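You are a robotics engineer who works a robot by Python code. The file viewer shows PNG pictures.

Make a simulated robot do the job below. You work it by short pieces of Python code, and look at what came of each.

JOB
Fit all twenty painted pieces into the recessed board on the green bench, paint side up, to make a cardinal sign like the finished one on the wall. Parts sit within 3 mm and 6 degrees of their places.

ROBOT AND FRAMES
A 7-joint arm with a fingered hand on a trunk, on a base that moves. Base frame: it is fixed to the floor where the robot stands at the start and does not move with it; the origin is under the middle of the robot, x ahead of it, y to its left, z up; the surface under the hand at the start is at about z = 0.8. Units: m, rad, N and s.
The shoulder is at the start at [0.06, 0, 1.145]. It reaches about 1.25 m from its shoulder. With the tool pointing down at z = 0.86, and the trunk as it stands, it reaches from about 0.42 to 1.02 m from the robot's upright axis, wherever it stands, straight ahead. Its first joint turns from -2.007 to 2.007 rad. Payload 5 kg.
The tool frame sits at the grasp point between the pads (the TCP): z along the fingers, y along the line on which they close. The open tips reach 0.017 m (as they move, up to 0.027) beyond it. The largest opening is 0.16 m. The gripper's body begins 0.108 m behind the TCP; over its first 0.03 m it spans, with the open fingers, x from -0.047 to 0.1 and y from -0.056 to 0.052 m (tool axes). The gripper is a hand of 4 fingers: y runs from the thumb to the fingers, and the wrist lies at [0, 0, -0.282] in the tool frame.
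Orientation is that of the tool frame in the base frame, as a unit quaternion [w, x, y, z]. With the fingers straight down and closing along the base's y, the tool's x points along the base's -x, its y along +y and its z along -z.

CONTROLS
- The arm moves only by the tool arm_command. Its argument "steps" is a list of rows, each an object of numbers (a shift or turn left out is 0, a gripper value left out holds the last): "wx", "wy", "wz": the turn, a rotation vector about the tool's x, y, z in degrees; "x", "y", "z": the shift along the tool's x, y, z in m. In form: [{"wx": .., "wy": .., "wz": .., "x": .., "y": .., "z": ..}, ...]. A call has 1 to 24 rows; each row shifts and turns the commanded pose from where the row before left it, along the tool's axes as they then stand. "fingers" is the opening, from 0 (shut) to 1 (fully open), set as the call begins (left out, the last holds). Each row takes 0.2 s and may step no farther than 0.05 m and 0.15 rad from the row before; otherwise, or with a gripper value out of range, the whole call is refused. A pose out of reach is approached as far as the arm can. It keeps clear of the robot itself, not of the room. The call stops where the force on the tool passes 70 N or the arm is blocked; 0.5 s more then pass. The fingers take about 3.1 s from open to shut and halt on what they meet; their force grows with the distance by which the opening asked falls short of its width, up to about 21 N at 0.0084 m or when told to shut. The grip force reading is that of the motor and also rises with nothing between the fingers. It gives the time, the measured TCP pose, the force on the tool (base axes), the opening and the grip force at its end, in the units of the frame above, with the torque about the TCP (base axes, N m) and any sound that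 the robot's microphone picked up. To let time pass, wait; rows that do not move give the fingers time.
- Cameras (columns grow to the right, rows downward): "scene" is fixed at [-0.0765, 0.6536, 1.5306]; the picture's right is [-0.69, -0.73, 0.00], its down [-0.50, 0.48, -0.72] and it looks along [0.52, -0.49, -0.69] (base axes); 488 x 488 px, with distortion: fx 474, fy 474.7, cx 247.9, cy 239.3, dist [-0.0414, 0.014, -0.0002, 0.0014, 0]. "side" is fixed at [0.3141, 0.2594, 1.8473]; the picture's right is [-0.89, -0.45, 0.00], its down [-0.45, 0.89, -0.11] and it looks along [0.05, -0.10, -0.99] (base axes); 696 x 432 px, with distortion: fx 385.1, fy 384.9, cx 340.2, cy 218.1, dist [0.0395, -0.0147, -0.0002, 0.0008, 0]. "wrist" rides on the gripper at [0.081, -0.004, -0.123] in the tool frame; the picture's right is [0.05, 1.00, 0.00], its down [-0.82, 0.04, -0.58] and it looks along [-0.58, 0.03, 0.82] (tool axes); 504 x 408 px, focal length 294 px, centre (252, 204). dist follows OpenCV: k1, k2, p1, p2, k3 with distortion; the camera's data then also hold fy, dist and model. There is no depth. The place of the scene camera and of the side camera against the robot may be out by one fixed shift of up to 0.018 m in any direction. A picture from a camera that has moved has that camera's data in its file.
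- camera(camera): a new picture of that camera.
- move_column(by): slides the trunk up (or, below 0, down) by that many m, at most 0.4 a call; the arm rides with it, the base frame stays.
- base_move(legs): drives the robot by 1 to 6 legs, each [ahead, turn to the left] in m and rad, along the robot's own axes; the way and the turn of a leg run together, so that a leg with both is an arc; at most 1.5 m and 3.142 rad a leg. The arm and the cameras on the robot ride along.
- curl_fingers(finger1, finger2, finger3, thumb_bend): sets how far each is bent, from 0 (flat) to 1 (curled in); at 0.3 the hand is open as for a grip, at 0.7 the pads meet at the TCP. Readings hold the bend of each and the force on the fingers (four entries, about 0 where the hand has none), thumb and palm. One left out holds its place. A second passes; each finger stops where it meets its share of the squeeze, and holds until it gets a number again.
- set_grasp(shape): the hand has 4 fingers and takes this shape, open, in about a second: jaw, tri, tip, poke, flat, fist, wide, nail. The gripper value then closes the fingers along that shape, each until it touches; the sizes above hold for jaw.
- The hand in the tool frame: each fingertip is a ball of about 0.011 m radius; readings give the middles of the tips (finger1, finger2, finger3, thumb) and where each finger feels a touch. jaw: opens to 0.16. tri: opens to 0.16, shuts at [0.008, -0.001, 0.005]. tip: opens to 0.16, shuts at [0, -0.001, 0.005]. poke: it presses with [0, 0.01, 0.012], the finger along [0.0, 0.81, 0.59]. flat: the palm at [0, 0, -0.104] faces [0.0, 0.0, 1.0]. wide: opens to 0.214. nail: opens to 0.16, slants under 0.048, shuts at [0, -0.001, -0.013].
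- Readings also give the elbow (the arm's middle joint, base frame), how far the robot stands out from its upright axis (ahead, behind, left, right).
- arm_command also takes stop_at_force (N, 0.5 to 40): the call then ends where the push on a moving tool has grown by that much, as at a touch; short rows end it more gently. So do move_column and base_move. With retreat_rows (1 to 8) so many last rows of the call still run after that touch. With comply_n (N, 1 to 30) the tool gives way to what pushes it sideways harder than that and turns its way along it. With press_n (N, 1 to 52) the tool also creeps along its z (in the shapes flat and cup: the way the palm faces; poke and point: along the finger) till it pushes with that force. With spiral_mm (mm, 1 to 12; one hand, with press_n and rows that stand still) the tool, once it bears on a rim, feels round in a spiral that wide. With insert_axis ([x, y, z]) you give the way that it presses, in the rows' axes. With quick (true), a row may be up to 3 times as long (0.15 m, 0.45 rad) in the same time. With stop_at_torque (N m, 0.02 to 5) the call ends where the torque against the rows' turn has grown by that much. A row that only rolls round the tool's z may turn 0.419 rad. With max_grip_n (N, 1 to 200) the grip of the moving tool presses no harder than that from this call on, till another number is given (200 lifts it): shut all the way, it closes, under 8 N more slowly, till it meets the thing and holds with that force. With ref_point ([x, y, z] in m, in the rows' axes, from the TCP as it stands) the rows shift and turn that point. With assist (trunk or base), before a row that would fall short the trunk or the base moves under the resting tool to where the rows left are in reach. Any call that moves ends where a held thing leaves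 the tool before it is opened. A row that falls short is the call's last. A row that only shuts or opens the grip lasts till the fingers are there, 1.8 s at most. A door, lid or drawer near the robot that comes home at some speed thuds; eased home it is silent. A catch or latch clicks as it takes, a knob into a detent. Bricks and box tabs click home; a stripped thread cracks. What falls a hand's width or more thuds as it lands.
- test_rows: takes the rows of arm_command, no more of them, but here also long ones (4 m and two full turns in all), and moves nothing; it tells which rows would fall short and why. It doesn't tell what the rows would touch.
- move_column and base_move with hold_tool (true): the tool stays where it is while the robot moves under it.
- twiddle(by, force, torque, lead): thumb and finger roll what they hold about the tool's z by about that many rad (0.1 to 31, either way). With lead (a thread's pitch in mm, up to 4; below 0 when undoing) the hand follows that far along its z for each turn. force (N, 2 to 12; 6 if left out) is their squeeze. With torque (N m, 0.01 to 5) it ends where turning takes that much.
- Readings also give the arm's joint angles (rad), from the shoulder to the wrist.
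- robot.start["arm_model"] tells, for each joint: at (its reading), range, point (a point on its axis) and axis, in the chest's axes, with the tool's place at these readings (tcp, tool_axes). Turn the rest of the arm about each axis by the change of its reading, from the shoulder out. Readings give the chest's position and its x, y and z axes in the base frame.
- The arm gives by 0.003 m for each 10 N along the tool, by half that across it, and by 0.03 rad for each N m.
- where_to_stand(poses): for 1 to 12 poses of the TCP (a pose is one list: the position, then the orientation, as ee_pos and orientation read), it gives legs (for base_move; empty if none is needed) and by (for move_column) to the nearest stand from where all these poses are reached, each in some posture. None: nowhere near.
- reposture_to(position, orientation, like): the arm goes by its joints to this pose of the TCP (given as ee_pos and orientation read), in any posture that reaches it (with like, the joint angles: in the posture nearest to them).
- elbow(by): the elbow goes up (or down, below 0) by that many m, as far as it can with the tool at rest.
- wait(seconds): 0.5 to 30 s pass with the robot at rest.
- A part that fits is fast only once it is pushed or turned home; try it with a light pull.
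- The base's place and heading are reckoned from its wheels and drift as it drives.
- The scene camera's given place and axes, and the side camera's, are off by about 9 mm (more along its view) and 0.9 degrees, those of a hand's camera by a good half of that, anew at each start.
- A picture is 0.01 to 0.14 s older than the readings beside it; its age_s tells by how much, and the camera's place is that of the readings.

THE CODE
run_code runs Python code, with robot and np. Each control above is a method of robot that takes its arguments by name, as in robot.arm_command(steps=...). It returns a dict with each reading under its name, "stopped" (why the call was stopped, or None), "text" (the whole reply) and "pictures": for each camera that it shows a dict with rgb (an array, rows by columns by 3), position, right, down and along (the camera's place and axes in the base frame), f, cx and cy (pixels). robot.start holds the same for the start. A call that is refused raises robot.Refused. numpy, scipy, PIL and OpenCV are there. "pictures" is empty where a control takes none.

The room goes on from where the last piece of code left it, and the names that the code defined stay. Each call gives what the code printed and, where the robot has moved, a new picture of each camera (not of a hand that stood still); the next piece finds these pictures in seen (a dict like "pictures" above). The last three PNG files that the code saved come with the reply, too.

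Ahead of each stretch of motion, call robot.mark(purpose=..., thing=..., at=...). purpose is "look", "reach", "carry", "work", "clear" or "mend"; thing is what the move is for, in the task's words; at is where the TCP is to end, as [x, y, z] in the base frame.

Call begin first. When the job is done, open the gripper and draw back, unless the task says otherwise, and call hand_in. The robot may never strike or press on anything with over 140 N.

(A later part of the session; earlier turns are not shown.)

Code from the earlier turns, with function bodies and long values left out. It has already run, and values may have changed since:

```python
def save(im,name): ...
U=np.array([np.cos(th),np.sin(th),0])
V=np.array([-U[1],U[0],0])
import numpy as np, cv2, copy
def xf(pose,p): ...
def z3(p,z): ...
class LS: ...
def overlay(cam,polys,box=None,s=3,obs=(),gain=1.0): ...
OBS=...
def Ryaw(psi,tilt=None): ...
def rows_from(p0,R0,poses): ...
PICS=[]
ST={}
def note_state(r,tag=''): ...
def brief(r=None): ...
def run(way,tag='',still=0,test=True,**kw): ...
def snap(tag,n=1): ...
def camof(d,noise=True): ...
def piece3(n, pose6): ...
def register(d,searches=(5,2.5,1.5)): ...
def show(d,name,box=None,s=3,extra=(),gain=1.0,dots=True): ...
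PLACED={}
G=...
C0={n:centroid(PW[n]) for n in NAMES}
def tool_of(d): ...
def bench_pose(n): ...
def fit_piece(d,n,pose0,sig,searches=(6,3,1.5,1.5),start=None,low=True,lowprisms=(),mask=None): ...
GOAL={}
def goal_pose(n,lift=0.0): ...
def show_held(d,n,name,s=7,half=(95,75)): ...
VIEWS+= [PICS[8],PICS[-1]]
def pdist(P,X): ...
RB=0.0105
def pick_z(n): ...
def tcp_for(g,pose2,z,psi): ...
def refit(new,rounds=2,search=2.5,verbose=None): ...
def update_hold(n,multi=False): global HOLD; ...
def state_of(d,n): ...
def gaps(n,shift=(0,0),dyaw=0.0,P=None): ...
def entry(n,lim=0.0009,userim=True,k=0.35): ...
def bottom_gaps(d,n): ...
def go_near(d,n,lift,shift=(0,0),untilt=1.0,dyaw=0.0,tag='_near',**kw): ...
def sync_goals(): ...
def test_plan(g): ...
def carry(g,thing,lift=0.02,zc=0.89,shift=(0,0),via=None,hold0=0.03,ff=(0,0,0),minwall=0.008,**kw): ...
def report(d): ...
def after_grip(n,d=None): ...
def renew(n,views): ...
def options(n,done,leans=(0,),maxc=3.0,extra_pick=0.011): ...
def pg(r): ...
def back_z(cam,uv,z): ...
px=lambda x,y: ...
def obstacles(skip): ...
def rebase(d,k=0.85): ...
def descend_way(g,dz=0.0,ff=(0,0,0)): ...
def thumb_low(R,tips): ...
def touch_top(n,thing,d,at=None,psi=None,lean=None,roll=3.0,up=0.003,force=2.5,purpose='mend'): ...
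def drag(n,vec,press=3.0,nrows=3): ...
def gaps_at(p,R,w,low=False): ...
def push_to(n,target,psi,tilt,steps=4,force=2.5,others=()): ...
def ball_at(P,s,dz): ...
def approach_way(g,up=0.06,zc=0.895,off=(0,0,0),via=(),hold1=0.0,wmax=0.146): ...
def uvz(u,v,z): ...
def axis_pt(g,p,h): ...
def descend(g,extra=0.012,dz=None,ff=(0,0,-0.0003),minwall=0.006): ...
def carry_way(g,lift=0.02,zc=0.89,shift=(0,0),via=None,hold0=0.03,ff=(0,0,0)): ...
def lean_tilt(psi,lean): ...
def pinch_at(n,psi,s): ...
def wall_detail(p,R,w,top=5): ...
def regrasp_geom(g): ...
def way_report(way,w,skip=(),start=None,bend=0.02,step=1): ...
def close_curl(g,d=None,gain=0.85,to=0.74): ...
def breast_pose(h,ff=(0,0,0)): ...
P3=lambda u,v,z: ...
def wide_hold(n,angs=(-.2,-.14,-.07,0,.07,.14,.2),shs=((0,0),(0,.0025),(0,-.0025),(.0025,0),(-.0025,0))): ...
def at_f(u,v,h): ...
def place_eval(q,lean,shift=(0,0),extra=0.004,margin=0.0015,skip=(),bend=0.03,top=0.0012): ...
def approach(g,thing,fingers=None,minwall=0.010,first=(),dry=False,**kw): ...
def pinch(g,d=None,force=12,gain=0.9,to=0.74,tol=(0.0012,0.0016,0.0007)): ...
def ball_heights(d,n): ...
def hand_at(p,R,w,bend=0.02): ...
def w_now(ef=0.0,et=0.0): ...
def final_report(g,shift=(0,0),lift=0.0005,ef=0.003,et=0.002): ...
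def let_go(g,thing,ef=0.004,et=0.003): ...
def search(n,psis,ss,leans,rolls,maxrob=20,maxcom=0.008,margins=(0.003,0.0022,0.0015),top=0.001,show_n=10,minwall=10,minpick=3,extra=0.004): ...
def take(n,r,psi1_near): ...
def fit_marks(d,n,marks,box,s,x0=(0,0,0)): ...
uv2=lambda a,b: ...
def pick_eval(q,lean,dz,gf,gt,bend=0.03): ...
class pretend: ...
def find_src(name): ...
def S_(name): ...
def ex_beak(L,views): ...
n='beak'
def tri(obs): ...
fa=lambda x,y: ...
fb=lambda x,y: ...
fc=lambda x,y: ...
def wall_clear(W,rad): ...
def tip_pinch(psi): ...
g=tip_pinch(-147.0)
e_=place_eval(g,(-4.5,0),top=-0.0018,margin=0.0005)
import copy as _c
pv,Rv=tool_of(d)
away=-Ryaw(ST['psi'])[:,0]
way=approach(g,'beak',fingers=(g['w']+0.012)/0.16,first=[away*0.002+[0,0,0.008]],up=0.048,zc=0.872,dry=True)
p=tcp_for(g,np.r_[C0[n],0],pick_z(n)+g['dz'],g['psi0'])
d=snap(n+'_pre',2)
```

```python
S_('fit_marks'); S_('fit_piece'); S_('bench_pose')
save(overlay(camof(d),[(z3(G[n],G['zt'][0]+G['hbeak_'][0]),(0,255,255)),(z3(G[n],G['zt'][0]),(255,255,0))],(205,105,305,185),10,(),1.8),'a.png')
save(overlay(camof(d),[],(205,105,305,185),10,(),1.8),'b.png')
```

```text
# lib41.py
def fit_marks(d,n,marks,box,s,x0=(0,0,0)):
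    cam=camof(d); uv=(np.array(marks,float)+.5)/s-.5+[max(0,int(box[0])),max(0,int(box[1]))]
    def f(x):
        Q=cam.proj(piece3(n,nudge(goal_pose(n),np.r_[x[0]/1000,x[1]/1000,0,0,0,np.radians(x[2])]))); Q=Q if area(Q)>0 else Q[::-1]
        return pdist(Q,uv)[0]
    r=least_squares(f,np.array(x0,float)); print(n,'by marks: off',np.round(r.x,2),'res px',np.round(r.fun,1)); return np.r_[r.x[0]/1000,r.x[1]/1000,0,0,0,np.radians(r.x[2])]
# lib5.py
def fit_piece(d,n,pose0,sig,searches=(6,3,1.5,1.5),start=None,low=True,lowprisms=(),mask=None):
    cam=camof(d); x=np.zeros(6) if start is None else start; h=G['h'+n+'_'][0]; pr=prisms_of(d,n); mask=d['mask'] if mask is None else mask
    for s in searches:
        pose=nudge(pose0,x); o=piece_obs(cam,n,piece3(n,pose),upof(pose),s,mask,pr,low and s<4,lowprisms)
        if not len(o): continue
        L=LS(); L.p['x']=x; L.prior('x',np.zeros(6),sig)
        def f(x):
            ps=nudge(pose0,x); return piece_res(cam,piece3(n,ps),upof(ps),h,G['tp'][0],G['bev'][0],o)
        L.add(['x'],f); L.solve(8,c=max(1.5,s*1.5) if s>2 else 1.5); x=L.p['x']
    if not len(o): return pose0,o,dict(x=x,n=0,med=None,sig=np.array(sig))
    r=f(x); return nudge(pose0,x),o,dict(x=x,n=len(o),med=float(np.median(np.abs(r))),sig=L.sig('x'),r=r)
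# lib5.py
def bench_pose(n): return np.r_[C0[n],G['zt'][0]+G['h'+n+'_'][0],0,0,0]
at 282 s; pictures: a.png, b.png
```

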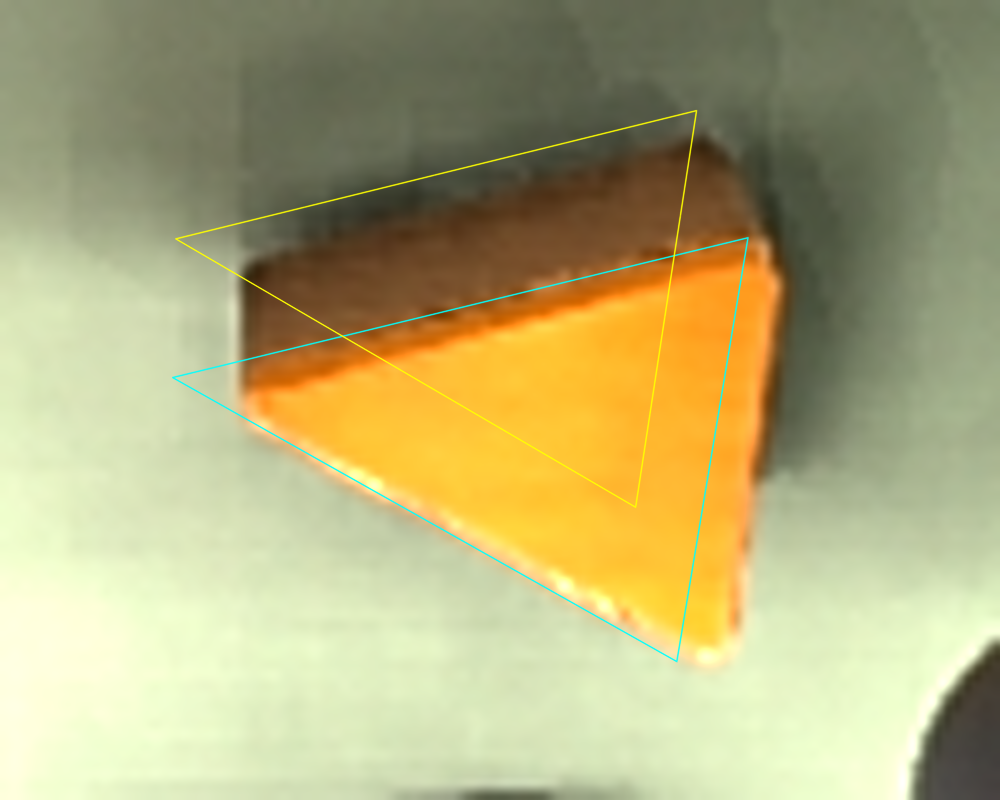

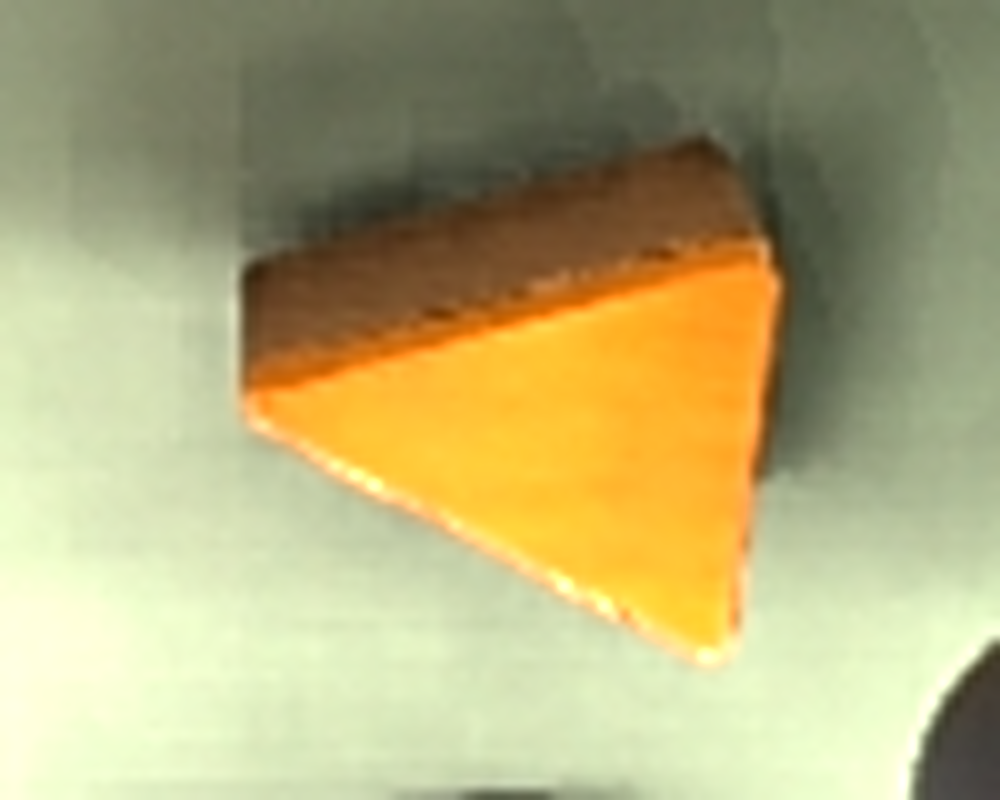

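```python
def move_piece(n,x,keep=()):
    c=C0[n].copy(); G[n]=xf(np.r_[c+x[:2],x[5]],G[n]-c); C0[n]=c+x[:2]; G['g'+n+'_']=G['g'+n+'_']-np.array([0,0,x[5]]); sync_goals()
    for k in list(OBS):
        if k[1]==n: del OBS[k]
    for v in VIEWS:
        if n in v['obs'] and not any(v is k for k in keep): del v['obs'][n]
st=np.r_[(U*0.0022-V*0.0012)[:2],0,0,0,0.03]
ps,o,info=fit_piece(d,n,bench_pose(n),[.005,.005,1e-5,1e-5,1e-5,.1],searches=(2.5,1.5,1.5),start=st); print(info)
move_piece(n,info['x'])
L=refit([d],rounds=2,search=2); print(G[n],GOAL[n],len(d['obs'][n]))
save(overlay(camof(d),[(z3(G[n],G['zt'][0]+G['hbeak_'][0]),(0,255,255)),(z3(G[n],G['zt'][0]),(255,255,0))],(205,105,305,185),10,[d['obs'][n]],1.4),'a.png')
```

```text
{'x': array([ 0.0005, -0.0034, -0.    , -0.    ,  0.    ,  0.0397]), 'n': 23, 'med': 0.6434281918936471, 'sig': array([0.0001, 0.0001, 0.    , 0.    , 0.    , 0.0048]), 'r': array([-0.5468, -0.5435, -0.9521, -0.3404,  0.3104,  1.4346, -2.3038, -1.7435,  3.0334, -1.3829, -0.9216, -0.6434, -0.3799, -0.554 , -0.5124, -0.166 , -0.3159,
       -2.3633,  0.3176, -1.7069, -0.8333,  0.2133, -1.3577])}
he [ 0.0005  0.0035  0.0036  0.0029  0.0041 -0.0016] [0.0001 0.0001 0.0002 0.0003 0.0004 0.0004]
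zt [0.8009] zb [0.8173] dep [0.0059] tp [0.0045] bias [0.1463]
beak_pre [-0.1  0.1 -0.  -1.1  0.5 -1. ] 63 0.38
gaps [0.0007] [0.0001] worst shape [(1.1, 'bird'), (1.3, 'wingR'), (1.4, 'breast'), (1.6, 'cheek')]
[[0.3413 0.5087]
 [0.3664 0.5246]
 [0.3377 0.5477]] [0.5376 0.2107 3.175 ] 23
at 282 s; pictures: a.png
```

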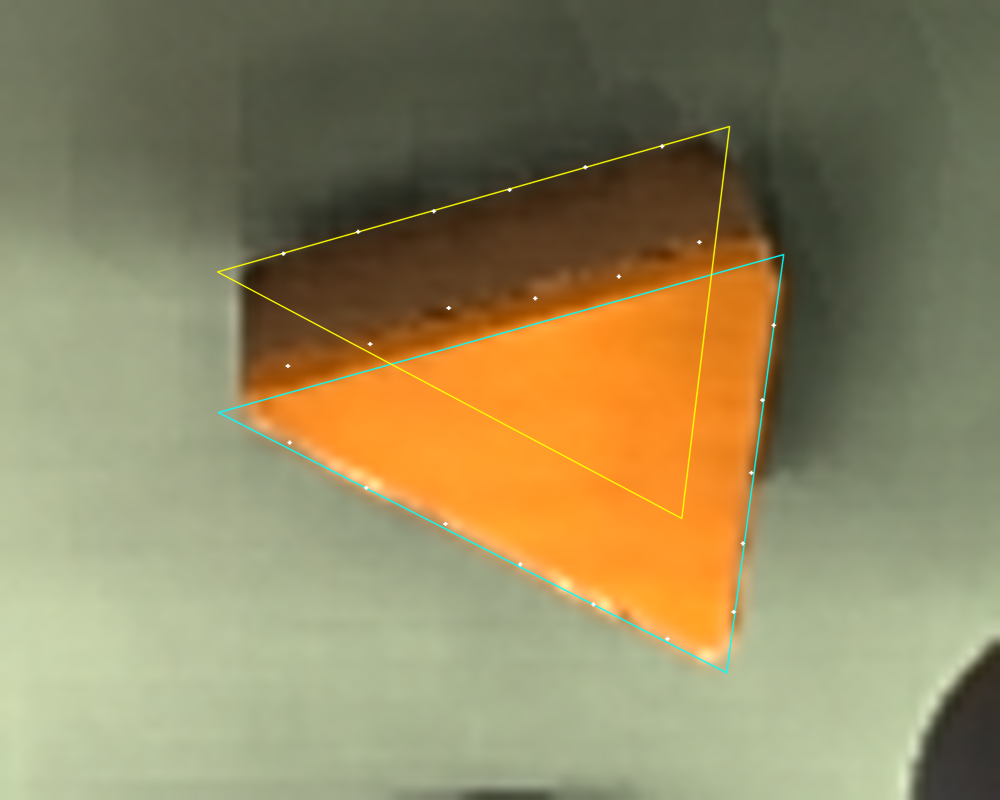

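```python
g=tip_pinch(-147.0); e_=place_eval(g,(-4.5,0),top=-0.0018,margin=0.0005); g.update(lean=(-4.5,0),dz=e_['dz'],psi1=e_['psi1']-360,yoff=0.0007); regrasp_geom(g); print(g,e_)
rebase(d,0.75); d=descend(g,extra=0.011,minwall=0.005); L=refit([d],rounds=1); show(d,'a.png',(100,60,420,300),4,gain=1.3)
def line_report(d,n):
    p,R=tool_of(d); f=p+R@d['tips'][1]; t=p+R@d['tips'][3]; P=G[n]
    e=(f-t)[:2]; e/=np.linalg.norm(e); nv=np.array([-e[1],e[0]])
    print('vertices across the pinch line mm',np.round((P-t[:2])@nv*1000,1),'gaps f,t',np.round((pdist(P,np.array([f[:2],t[:2]]))[0]-RB)*1000,1),'ball heights',np.round((np.array([f[2],t[2]])-G['zt'][0])*1000,1),'of',np.round(G['h'+n+'_']*1000,1))
line_report(d,n)
```

```text
pinch: w 34.9 angle 1 com 2.3
{'n': 'beak', 'psi0': -147.0, 's': 0.0022105603217643177, 'w': 0.034893206091826307, 'mid': array([0.0035, 0.0066]), 'al': 0.7487848834038937, 'rob': 14.43159829974354, 'com': 0.0022807887713712453, 'v1': 0.011440775707500154, 'v2': 0.0, 'lean': (-4.5, 0), 'dz': np.float64(0.003616467789545115), 'psi1': np.float64(-325.08443428741276), 'yoff': 0.0007} {'zs': 9.5, 'why': {'f:mask': 9.5}, 'dz': np.float64(0.003616467789545115), 'pick': 25.8, 'wall': 10.8, 'balls': array([25.3, 23.1]), 'psi1': np.float64(34.91556571258724)}
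pinch: w 34.9 angle 1 com 2.3
   path of 6 rows, opening 46: fingers-wall 11 (row 4), body-wall 24 (row 6), things 4.9 (beak, row 6)
t 283.6 p [0.347, 0.5332, 0.8297] yaw -146.9 err mm [-0.1  0.1 -0.3] deg [-0.08  0.12  0.13] F [-0.2, -0.9, 0.4] w 0.046 ff [0.1, 0.0, 0.0, 0.0, 0.0, 0.0] tips [-0.0004  0.0344  0.0074] [ 0.0006 -0.0353  0.0045] q7 -0.005  
beak_low view 50 0.68 dn [-0.2  1.4  0.9  1.4  1.   1.9] | vis-cmd [-0.7 -0.9  0.9] [-0.1  -0.09  0.08]
   off the wanted grasp (tool axes) mm [-1.1  0.4 -0.6]
he [ 0.0005  0.0035  0.0036  0.0029  0.004  -0.0015] [0.0001 0.0001 0.0002 0.0003 0.0004 0.0004]
zt [0.801] zb [0.8173] dep [0.0059] tp [0.0046] bias [0.146]
beak_low [-0.   1.   0.2  1.  -0.6  0.6] 74 0.77
gaps [0.0007] [0.0001] worst shape [(1.2, 'bird'), (1.3, 'wingR'), (1.4, 'breast'), (1.6, 'cheek')]
vertices across the pinch line mm [-17.6  12.3   0.3] gaps f,t [7.  6.7] ball heights [25.7 23.2] of [23.1]
at 284 s; pictures: scene, wrist, side, a.png
```

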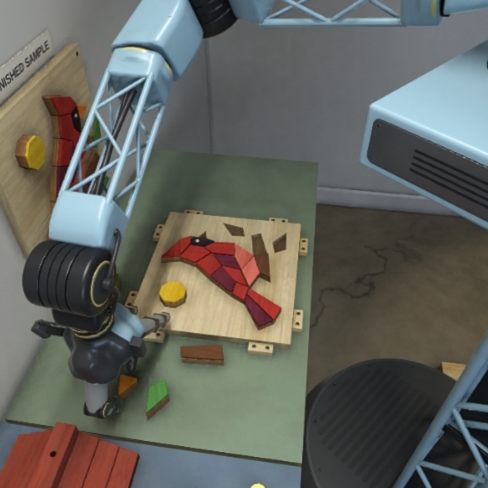

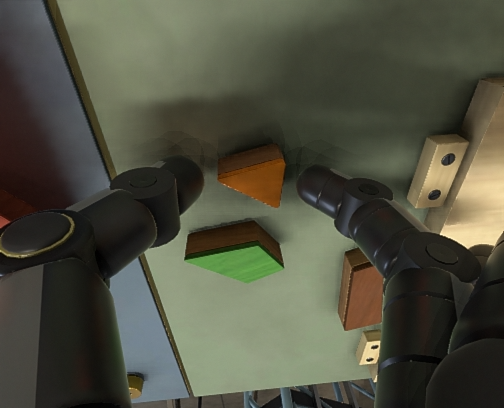

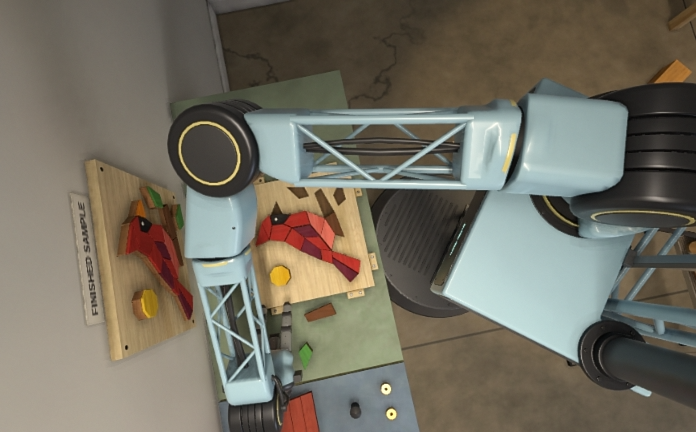

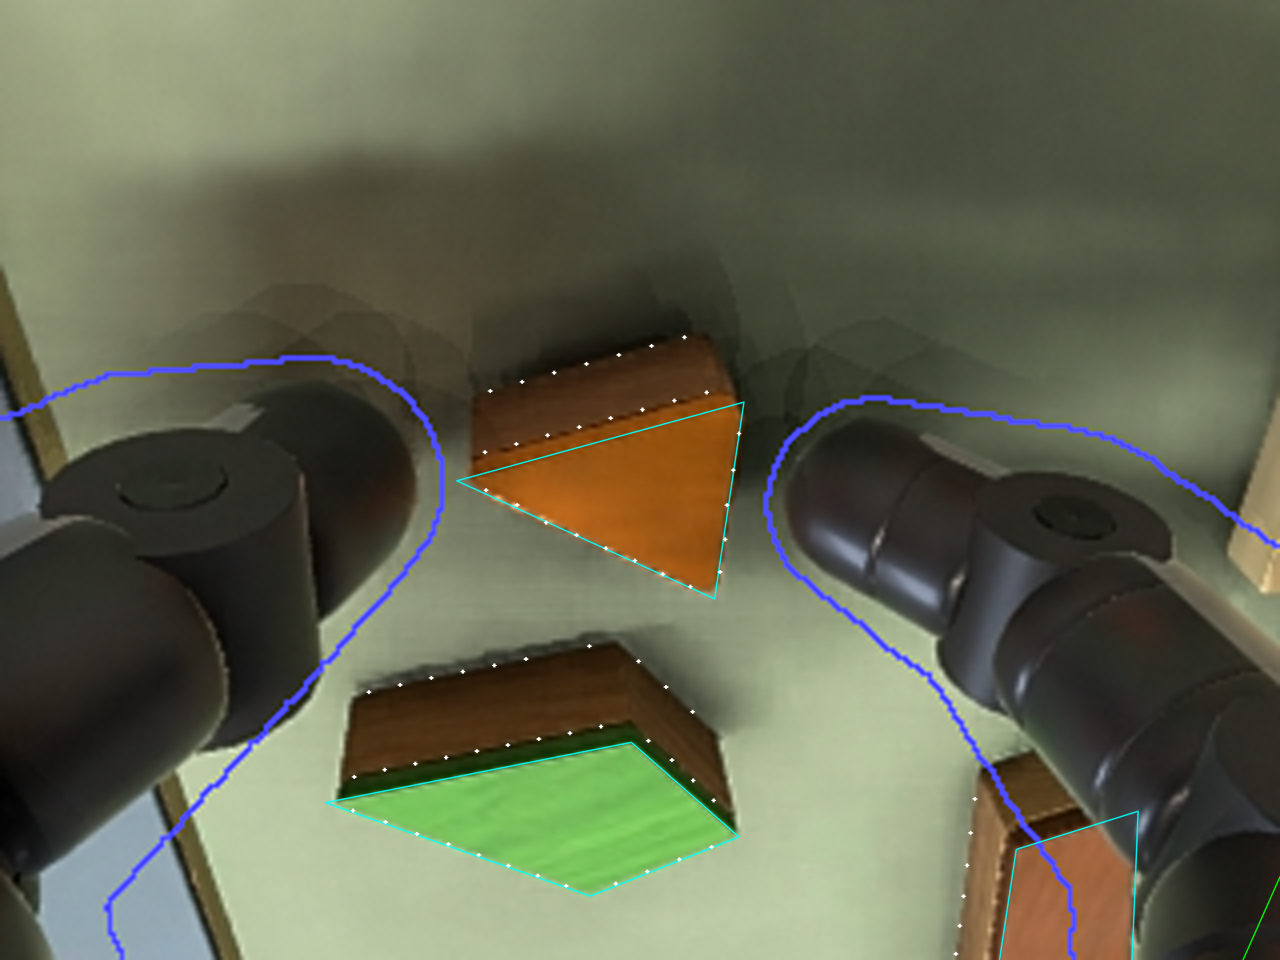

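```python
print(ST['r']['bend'])
tgt=ST['cp']+[0,0,-0.0005]
rows=rows_from(ST['cp'],ST['cR'],[(tgt,ST['cR'])])+[dict(x=0.0)]
r=robot.arm_command(steps=rows,fingers=0.0,max_grip_n=6); ST['cp']=tgt; note_state(r,n+' close'); brief(); print('   bend',r['bend'])
if min(r['finger forces'][1],r['finger forces'][4])<3:
    r=robot.arm_command(steps=[dict(x=0.0)]); note_state(r,n+' close2'); brief(); print('   bend',r['bend'])
d=after_grip(n); show_held(d,n,'a.png',s=6,half=(110,90)); ball_heights(d,n); sh=entry(n); final_report(g)
```

```text
[0.01, 0.58, 0.01, 0.58]
t 285.3 p [0.347, 0.5332, 0.8299] yaw -146.9 err mm [-0.1  0.1  0.4] deg [-0.08  0.12  0.13] F [-0.7, -0.8, -0.6] w 0.0293 ff [0.0, 5.7, 0.0, 0.0, 5.8, 0.0] tips [-0.0007  0.024   0.0057] [-0.0003 -0.0284  0.0032] q7 -0.005  
    touch [None, [-0.0003, 0.0157, 0.008], None, [-0.0006, -0.017, 0.005]]
   bend [0.15, 0.63, 0.13, 0.62]
beak_grip view 28 0.23 dn [ 0.1  0.6 -0.  -0.8 -1.3 -1.5] | vis-cmd [ 0.1 -0.3  2. ] [0.01 0.14 0.16]
   hold: n [24] med [0.26] shift [ 0.6 -0.5 -0.4] turn [-0.8 -1.3 -0.6] sig [0.2 0.1 0.3] [0.7 0.4 0.3]
   balls over the bottom [26.3, 25.5] of 23.1
   entry shift [-0.3  0.6] {'rim': 1.03, 'forehead': 1.97, 'mask': 1.98} at goal {'rim': 0.74, 'forehead': 2.39, 'mask': 2.64}
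   1 [0.1774 0.5447 0.8423] -325 {'wall': (164.1, ''), 'finger': (-8.0, 'mask'), 'thumb': (7.1, 'board'), 'idle': (23.4, 'back')}
at 285 s; pictures: scene, wrist, side, a.png
```

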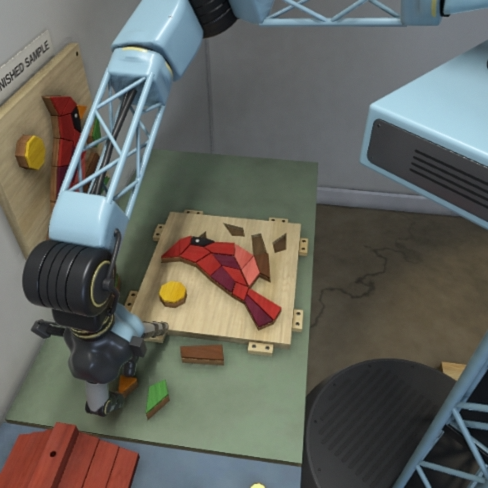

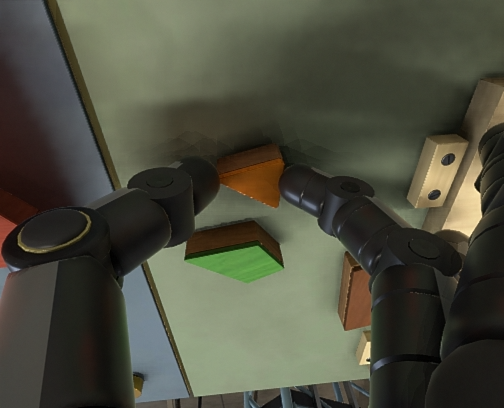

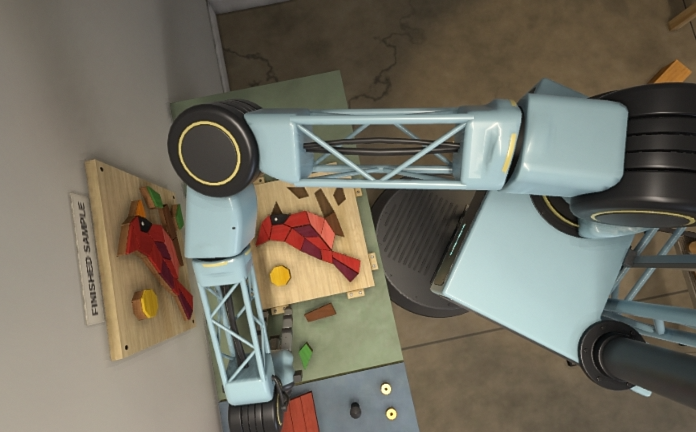

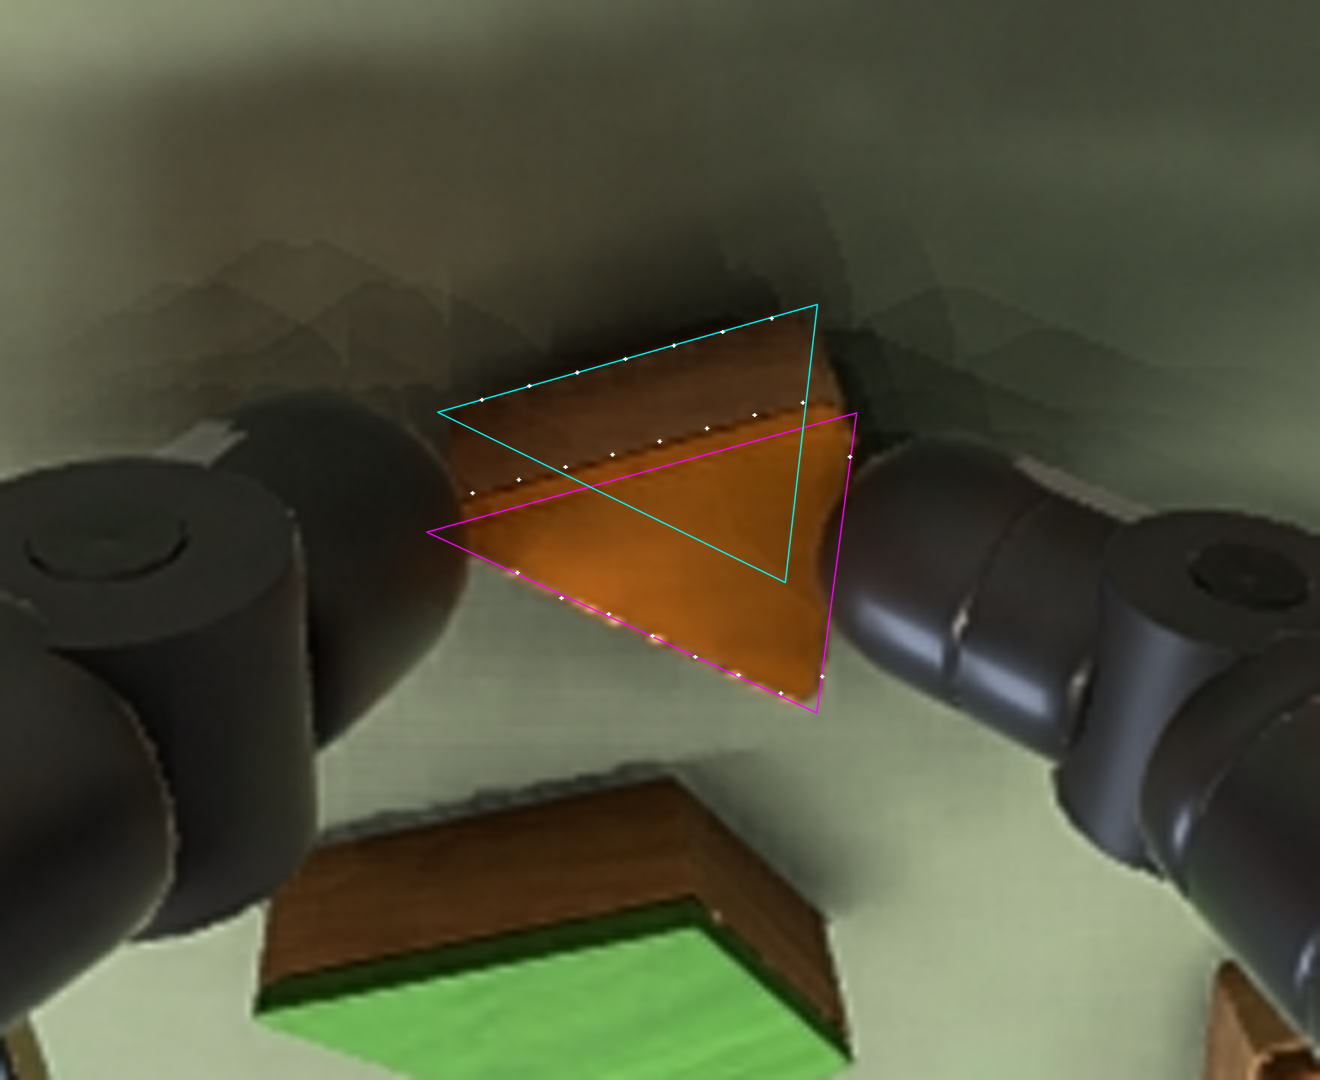

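```python
def contact_angles():
    r=ST['r']; T=[k for k in r if 'touch' in k]; tc=r[T[0]]; t=ST['tips']
    if tc[1] is None or tc[3] is None: print('no touch',tc); return
    a,b=np.array(tc[1]),np.array(tc[3]); l=(b-a)/np.linalg.norm(b-a); out=[]
    for c,ctr,s in ((a,t[1],1),(b,t[3],-1)):
        nn=(c-ctr)/np.linalg.norm(c-ctr); out.append(round(float(np.degrees(np.arccos(nn@l*s))),1))
    print('   contact angles (finger, thumb)',out)
contact_angles()
tgt=ST['cp']+[0,0,-0.0018]
r=robot.arm_command(steps=rows_from(ST['cp'],ST['cR'],[(tgt,ST['cR'])])+[dict(x=0.0)],fingers=0.0,max_grip_n=1); ST['cp']=tgt; note_state(r,n+' seat'); brief(); contact_angles()
r=robot.arm_command(steps=[dict(x=0.0)],fingers=0.0,max_grip_n=5.5); note_state(r,n+' squeeze'); brief(); print('   bend',r['bend']); contact_angles()
d=after_grip(n); show_held(d,n,'a.png',s=6,half=(110,90)); ball_heights(d,n); final_report(g)
```

```text
contact angles (finger, thumb) [21.0, 4.2]
t 286.2 p [0.3468, 0.5336, 0.8288] yaw -146.8 err mm [-0.3  0.5  1.1] deg [-0.05  0.01  0.24] F [0.2, -0.5, 0.8] w 0.0292 ff [0.0, 2.1, 0.0, 0.0, 2.1, 0.0] tips [-0.0003  0.0259  0.0076] [-0.0003 -0.0284  0.0032] q7 -0.007  
    touch [None, [-0.0007, 0.0168, 0.0062], None, [0.0003, -0.0168, 0.0047]]
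   contact angles (finger, thumb) [7.5, 6.7]
t 286.9 p [0.3474, 0.5317, 0.8282] yaw -146.9 err mm [ 0.3 -1.4  0.5] deg [-0.08  0.12  0.13] F [0.1, 0.2, -0.4] w 0.0287 ff [0.0, 5.4, 0.0, 0.0, 5.4, 0.1] tips [0.0002 0.0252 0.0079] [-0.0003 -0.0263  0.0044] q7 -0.007  
    touch [None, [-0.0002, 0.0169, 0.0061], None, [0.0001, -0.0167, 0.0057]]
   bend [0.17, 0.63, 0.16, 0.62]
   contact angles (finger, thumb) [12.0, 7.6]
beak_grip view 27 0.4 dn [ 0.8  0.5  0.4  0.5  0.5 -3.3] | vis-cmd [ 0.6 -0.4  0.7] [-0.07  0.12  0.3 ]
   hold: n [23] med [0.53] shift [ 0.9  0.4 -0.5] turn [-0.7 -1.2 -1.8] sig [0.2 0.1 0.3] [0.8 0.4 0.4]
   balls over the bottom [20.9, 21.0] of 23.1
   1 [0.1777 0.5444 0.839 ] -326 {'wall': (165.1, ''), 'finger': (-11.2, 'mask'), 'thumb': (3.9, 'board'), 'idle': (21.2, 'back')}
at 287 s; pictures: scene, wrist, side, a.png
```

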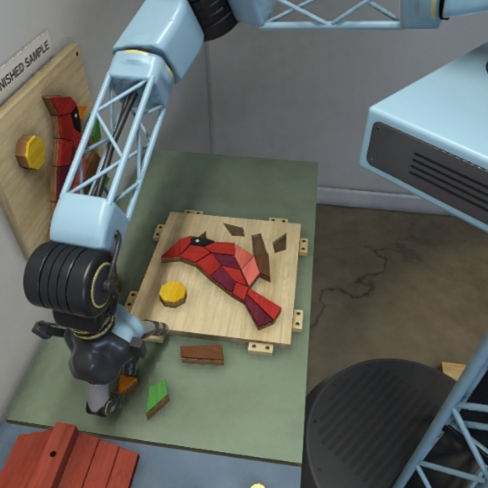

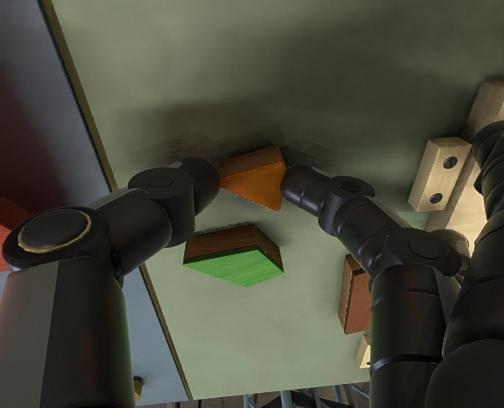

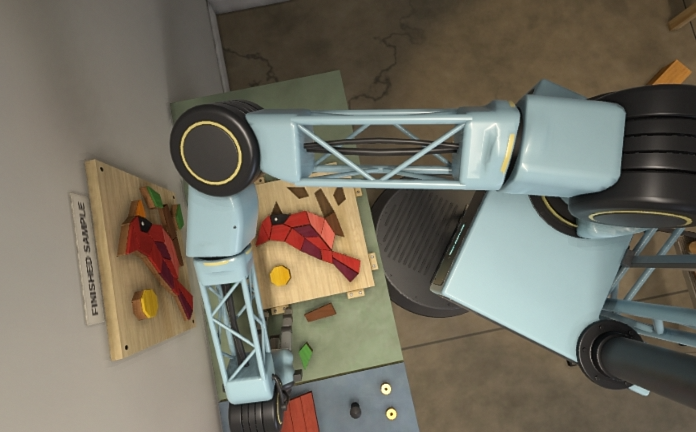

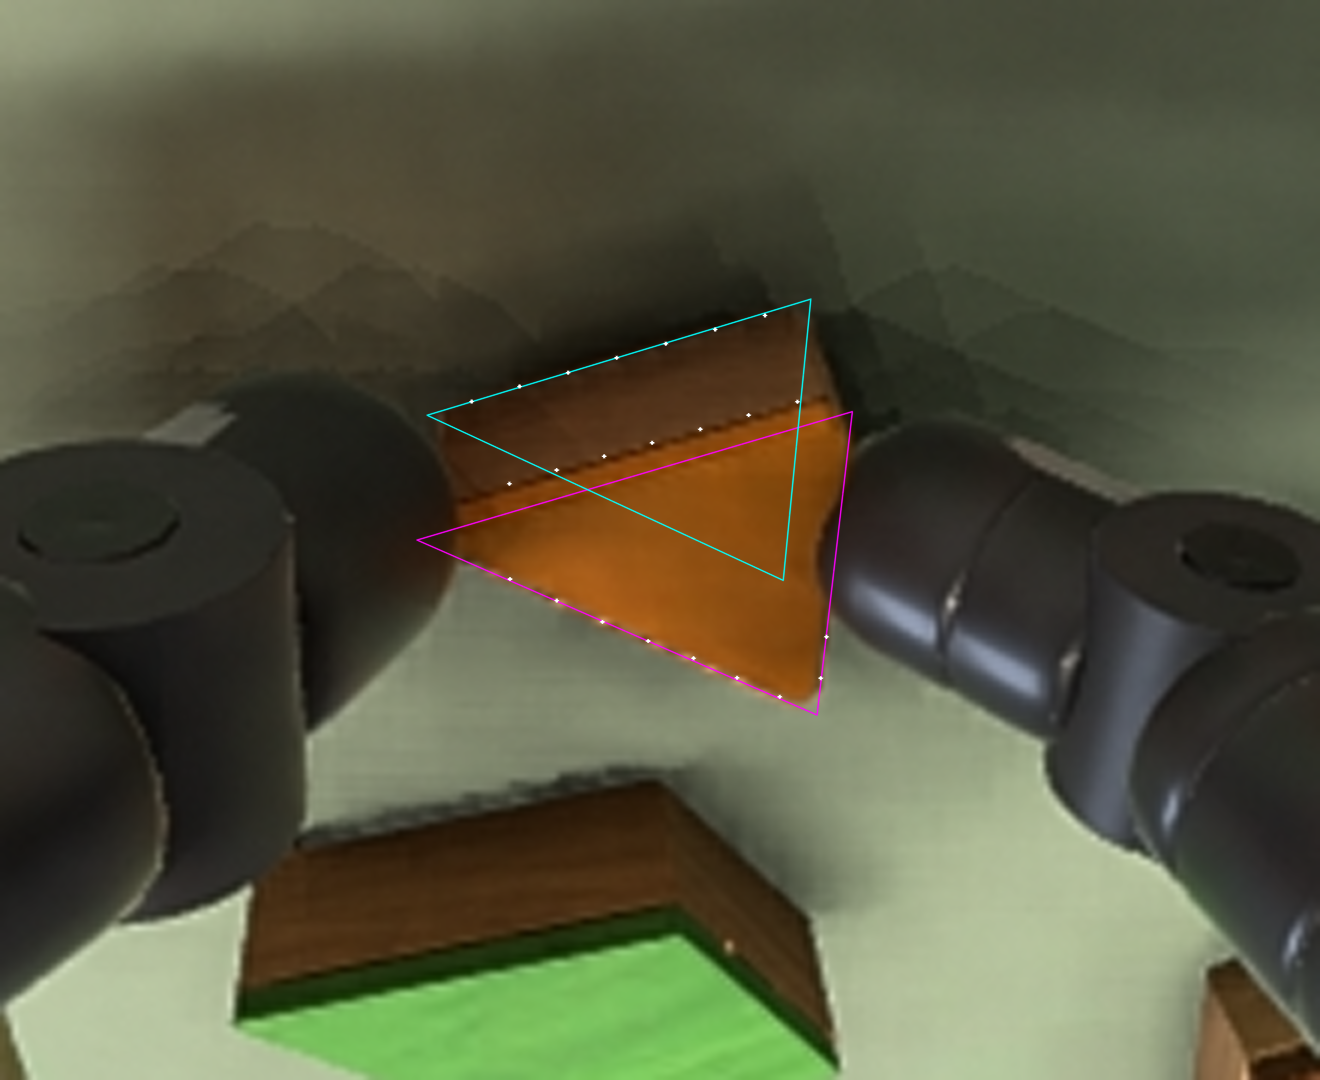

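```python
Pg=piece3(n,goal_pose(n))[:,:2]; ax=(Pg[0]+Pg[1])/2-Pg[2]; e1=(Pg[0]-Pg[2])/np.linalg.norm(Pg[0]-Pg[2]); e2=(Pg[1]-Pg[2])/np.linalg.norm(Pg[1]-Pg[2]); bis=(e1+e2)/np.linalg.norm(e1+e2)
for b in (0,0.001,0.0016,0.002): print(b,{k:round(float(v*1000),2) for k,v in gaps(n,bis*b).items()})
sh=bis*0.0012
d=carry(g,'orange beak piece',lift=0.029,shift=sh,zc=0.885); contact_angles(); L=refit([d],rounds=1); update_hold(n); state_of(d,n); bottom_gaps(d,n); show_held(d,n,'a.png',s=6,half=(110,90))
```

```text
0 {'rim': 0.74, 'forehead': 2.39, 'mask': 2.64}
0.001 {'rim': 1.13, 'forehead': 1.87, 'mask': 1.64}
0.0016 {'rim': 1.36, 'forehead': 1.73, 'mask': 1.05}
0.002 {'rim': 1.52, 'forehead': 1.65, 'mask': 0.65}
   path of 27 rows, opening 35: fingers-wall 12 (row 1), body-wall 24 (row 1), things 17.3 (mask, row 27)
t 293.2 p [0.5335, 0.2044, 0.8673] yaw 33.5 err mm [-0.8 -1.2 -0.2] deg [-0.05 -0.07 -0.14] F [-0.6, -0.3, 0.0] w 0.0287 ff [0.0, 5.4, 0.0, 0.0, 5.4, 0.0] tips [0.0002 0.0252 0.0079] [-0.0003 -0.0263  0.0044] q7 2.487  
    touch [None, [0.0004, 0.0172, 0.0064], None, [-0.0003, -0.0167, 0.0053]]
   bend [0.24, 0.63, 0.24, 0.62]
beak_hover view 122 0.47 dn [ 0.4  0.6 -1.   1.2 -1.   0.5] | vis-cmd [-1.  -0.1  0.8] [-0.01 -0.04 -0.21]
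   last picture alone: n [19] med [0.24] shift [-0.09 -0.04  0.04] turn [0.  0.5 0. ]
   hold: n [23, 19] med [0.48, 0.36] shift [ 0.8  0.4 -0.3] turn [-0.7 -0.8 -1.8] sig [0.2 0.1 0.3] [0.8 0.4 0.4]
   OFF mm [-1.57  0.92] yaw -0.14 tilt [-0.2  0.3] height 29.7 | view sig [0.13 0.1  0.04]
   contact angles (finger, thumb) [9.1, 3.7]
he [ 0.0005  0.0035  0.0036  0.003   0.004  -0.0015] [0.0001 0.0001 0.0002 0.0003 0.0004 0.0004]
zt [0.801] zb [0.8173] dep [0.0059] tp [0.0046] bias [0.1482]
beak_hover [ 0.2  0.6 -1.   1.1 -0.4  0.5] 122 0.31
gaps [0.0007] [0.0001] worst shape [(1.1, 'bird'), (1.3, 'wingR'), (1.4, 'breast'), (1.6, 'cheek')]
   hold: n [23, 19] med [0.5, 0.33] shift [ 0.8  0.3 -0.4] turn [-0.7 -0.8 -1.9] sig [0.2 0.1 0.3] [0.8 0.4 0.4]
   OFF mm [-1.57  0.89] yaw -0.15 tilt [-0.2  0.3] height 29.7 | view sig [0.13 0.1  0.04]
   gaps of the bottom {'rim': 0.56, 'forehead': 2.61, 'mask': 0.98}
at 293 s; pictures: scene, wrist, side, a.png
```

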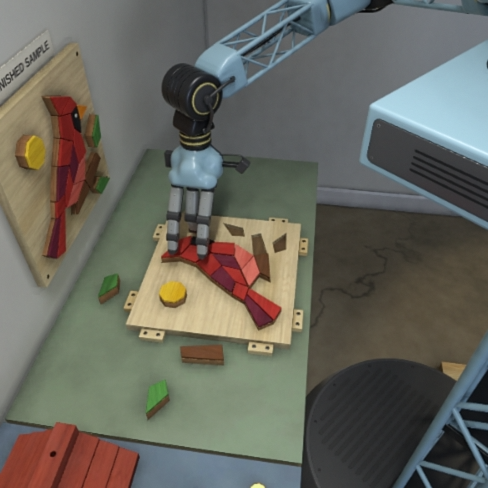

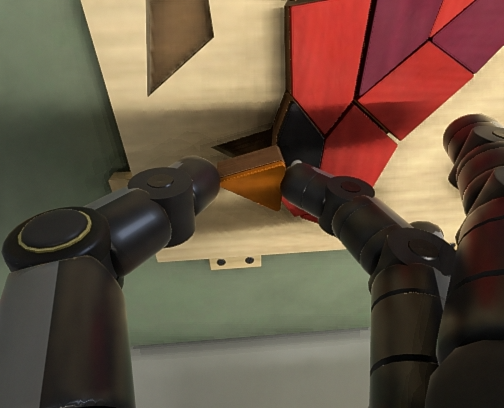

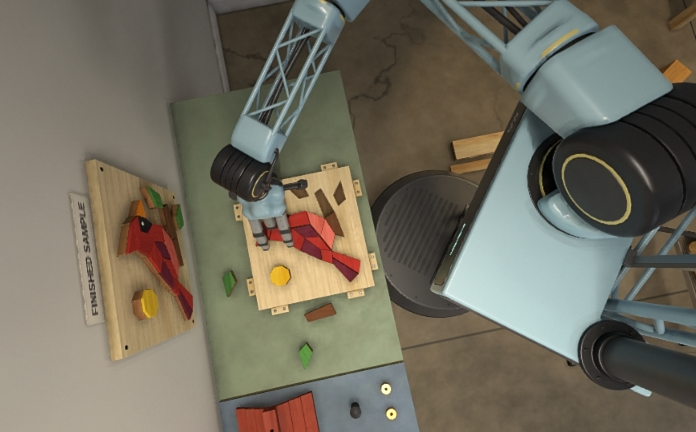

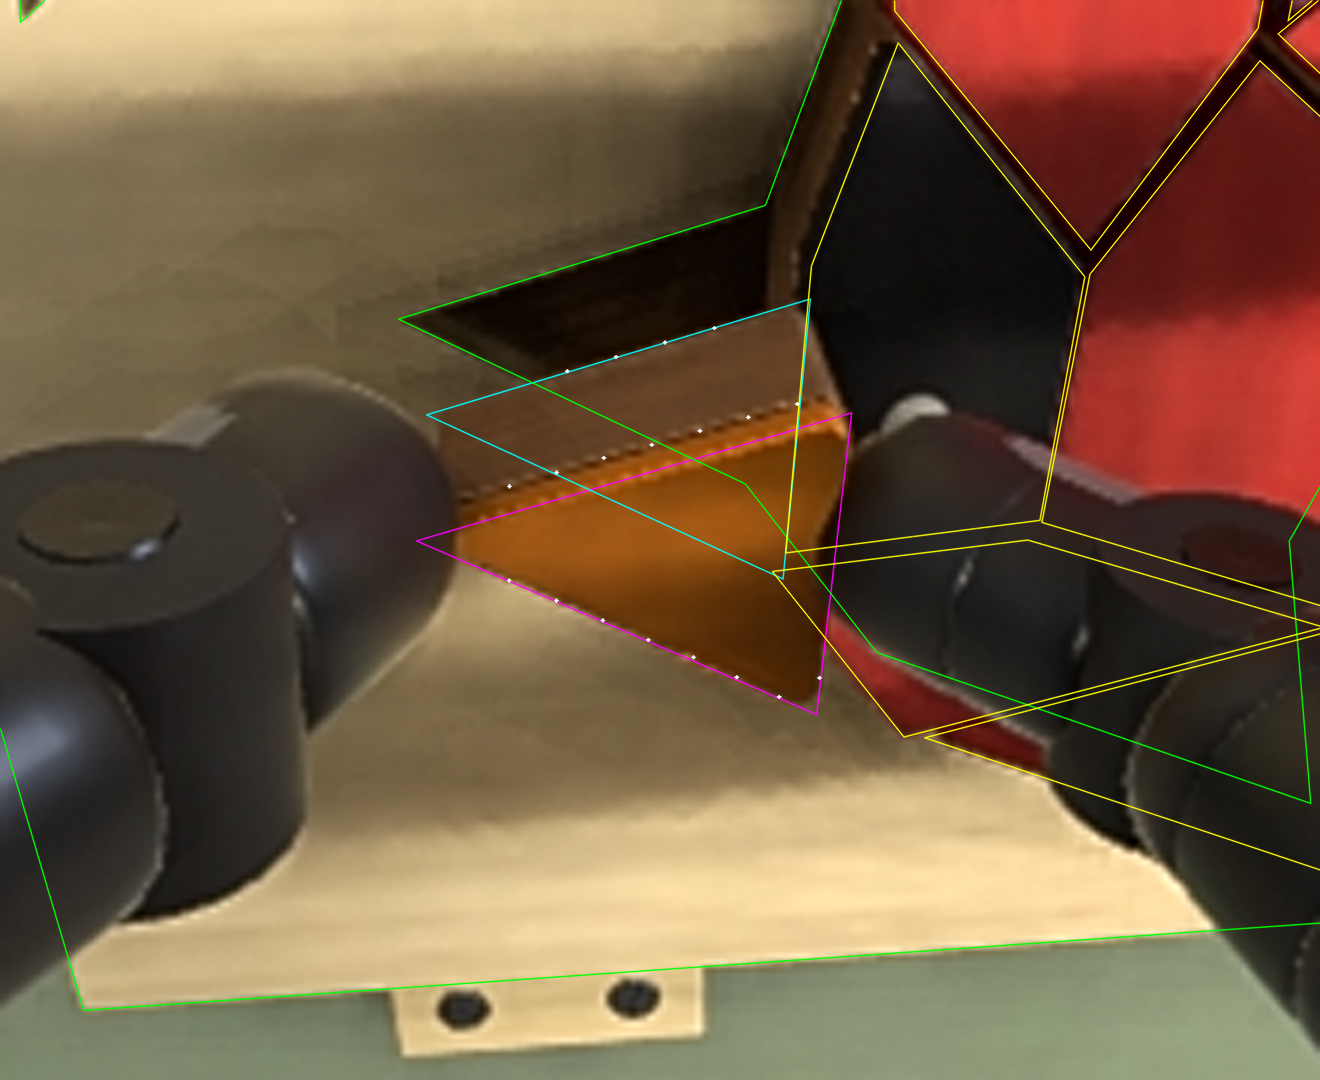

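```python
sh=bis*0.0013; print(sh)
d=go_near(d,n,0.0135,sh,untilt=0.5,stop_at_force=3); contact_angles(); show_held(d,n,'a.png',s=6,half=(110,90))
def finger_over(d,m):
    p,R=tool_of(d); f=p+R@d['tips'][1]; print('   finger ball bottom over',m,round(float((f[2]-0.0115-PLACED[m][2])*1000),1))
finger_over(d,'mask')
```

```text
[-0.0007  0.0011]
t 294.7 p [0.5338, 0.2039, 0.8524] yaw 33.6 err mm [-1.4 -1.9  1.2] deg [-0.1  -0.05 -0.19] F [0.1, 0.5, 1.4] w 0.0292 ff [0.1, 7.7, 0.0, 0.0, 5.8, 0.0] tips [0.0012 0.0252 0.006 ] [ 0.0005 -0.0282  0.0045] q7 2.482  
    touch [None, [-0.0017, 0.0183, 0.0093], None, [-0.0007, -0.0168, 0.0056]]
beak_near view 123 0.41 dn [-1.   0.9  0.9  0.6 -1.6 -0.3] | vis-cmd [-1.7 -1.   0.7] [-0.03  0.06 -0.32]
   last picture alone: n [21] med [0.23] shift [-0.12 -0.33 -0.  ] turn [-0.   0.1  0.4]
   hold: n [23, 19, 21] med [0.76, 0.32, 0.44] shift [ 0.9  0.3 -0.6] turn [-0.9 -0.8 -1.8] sig [0.2 0.1 0.3] [0.8 0.3 0.4]
   OFF mm [-1.55  0.09] yaw -0.18 tilt [0.  0.4] height 13.7 | view sig [0.1  0.08 0.03]
   gaps of the bottom {'rim': -0.08, 'forehead': 3.13, 'mask': 1.64}
   tips over the board (finger, thumb) [18.6, 14.7]
   contact angles (finger, thumb) [38.2, 4.4]
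   finger ball bottom over mask 1.4
at 295 s; pictures: scene, wrist, side, a.png
```

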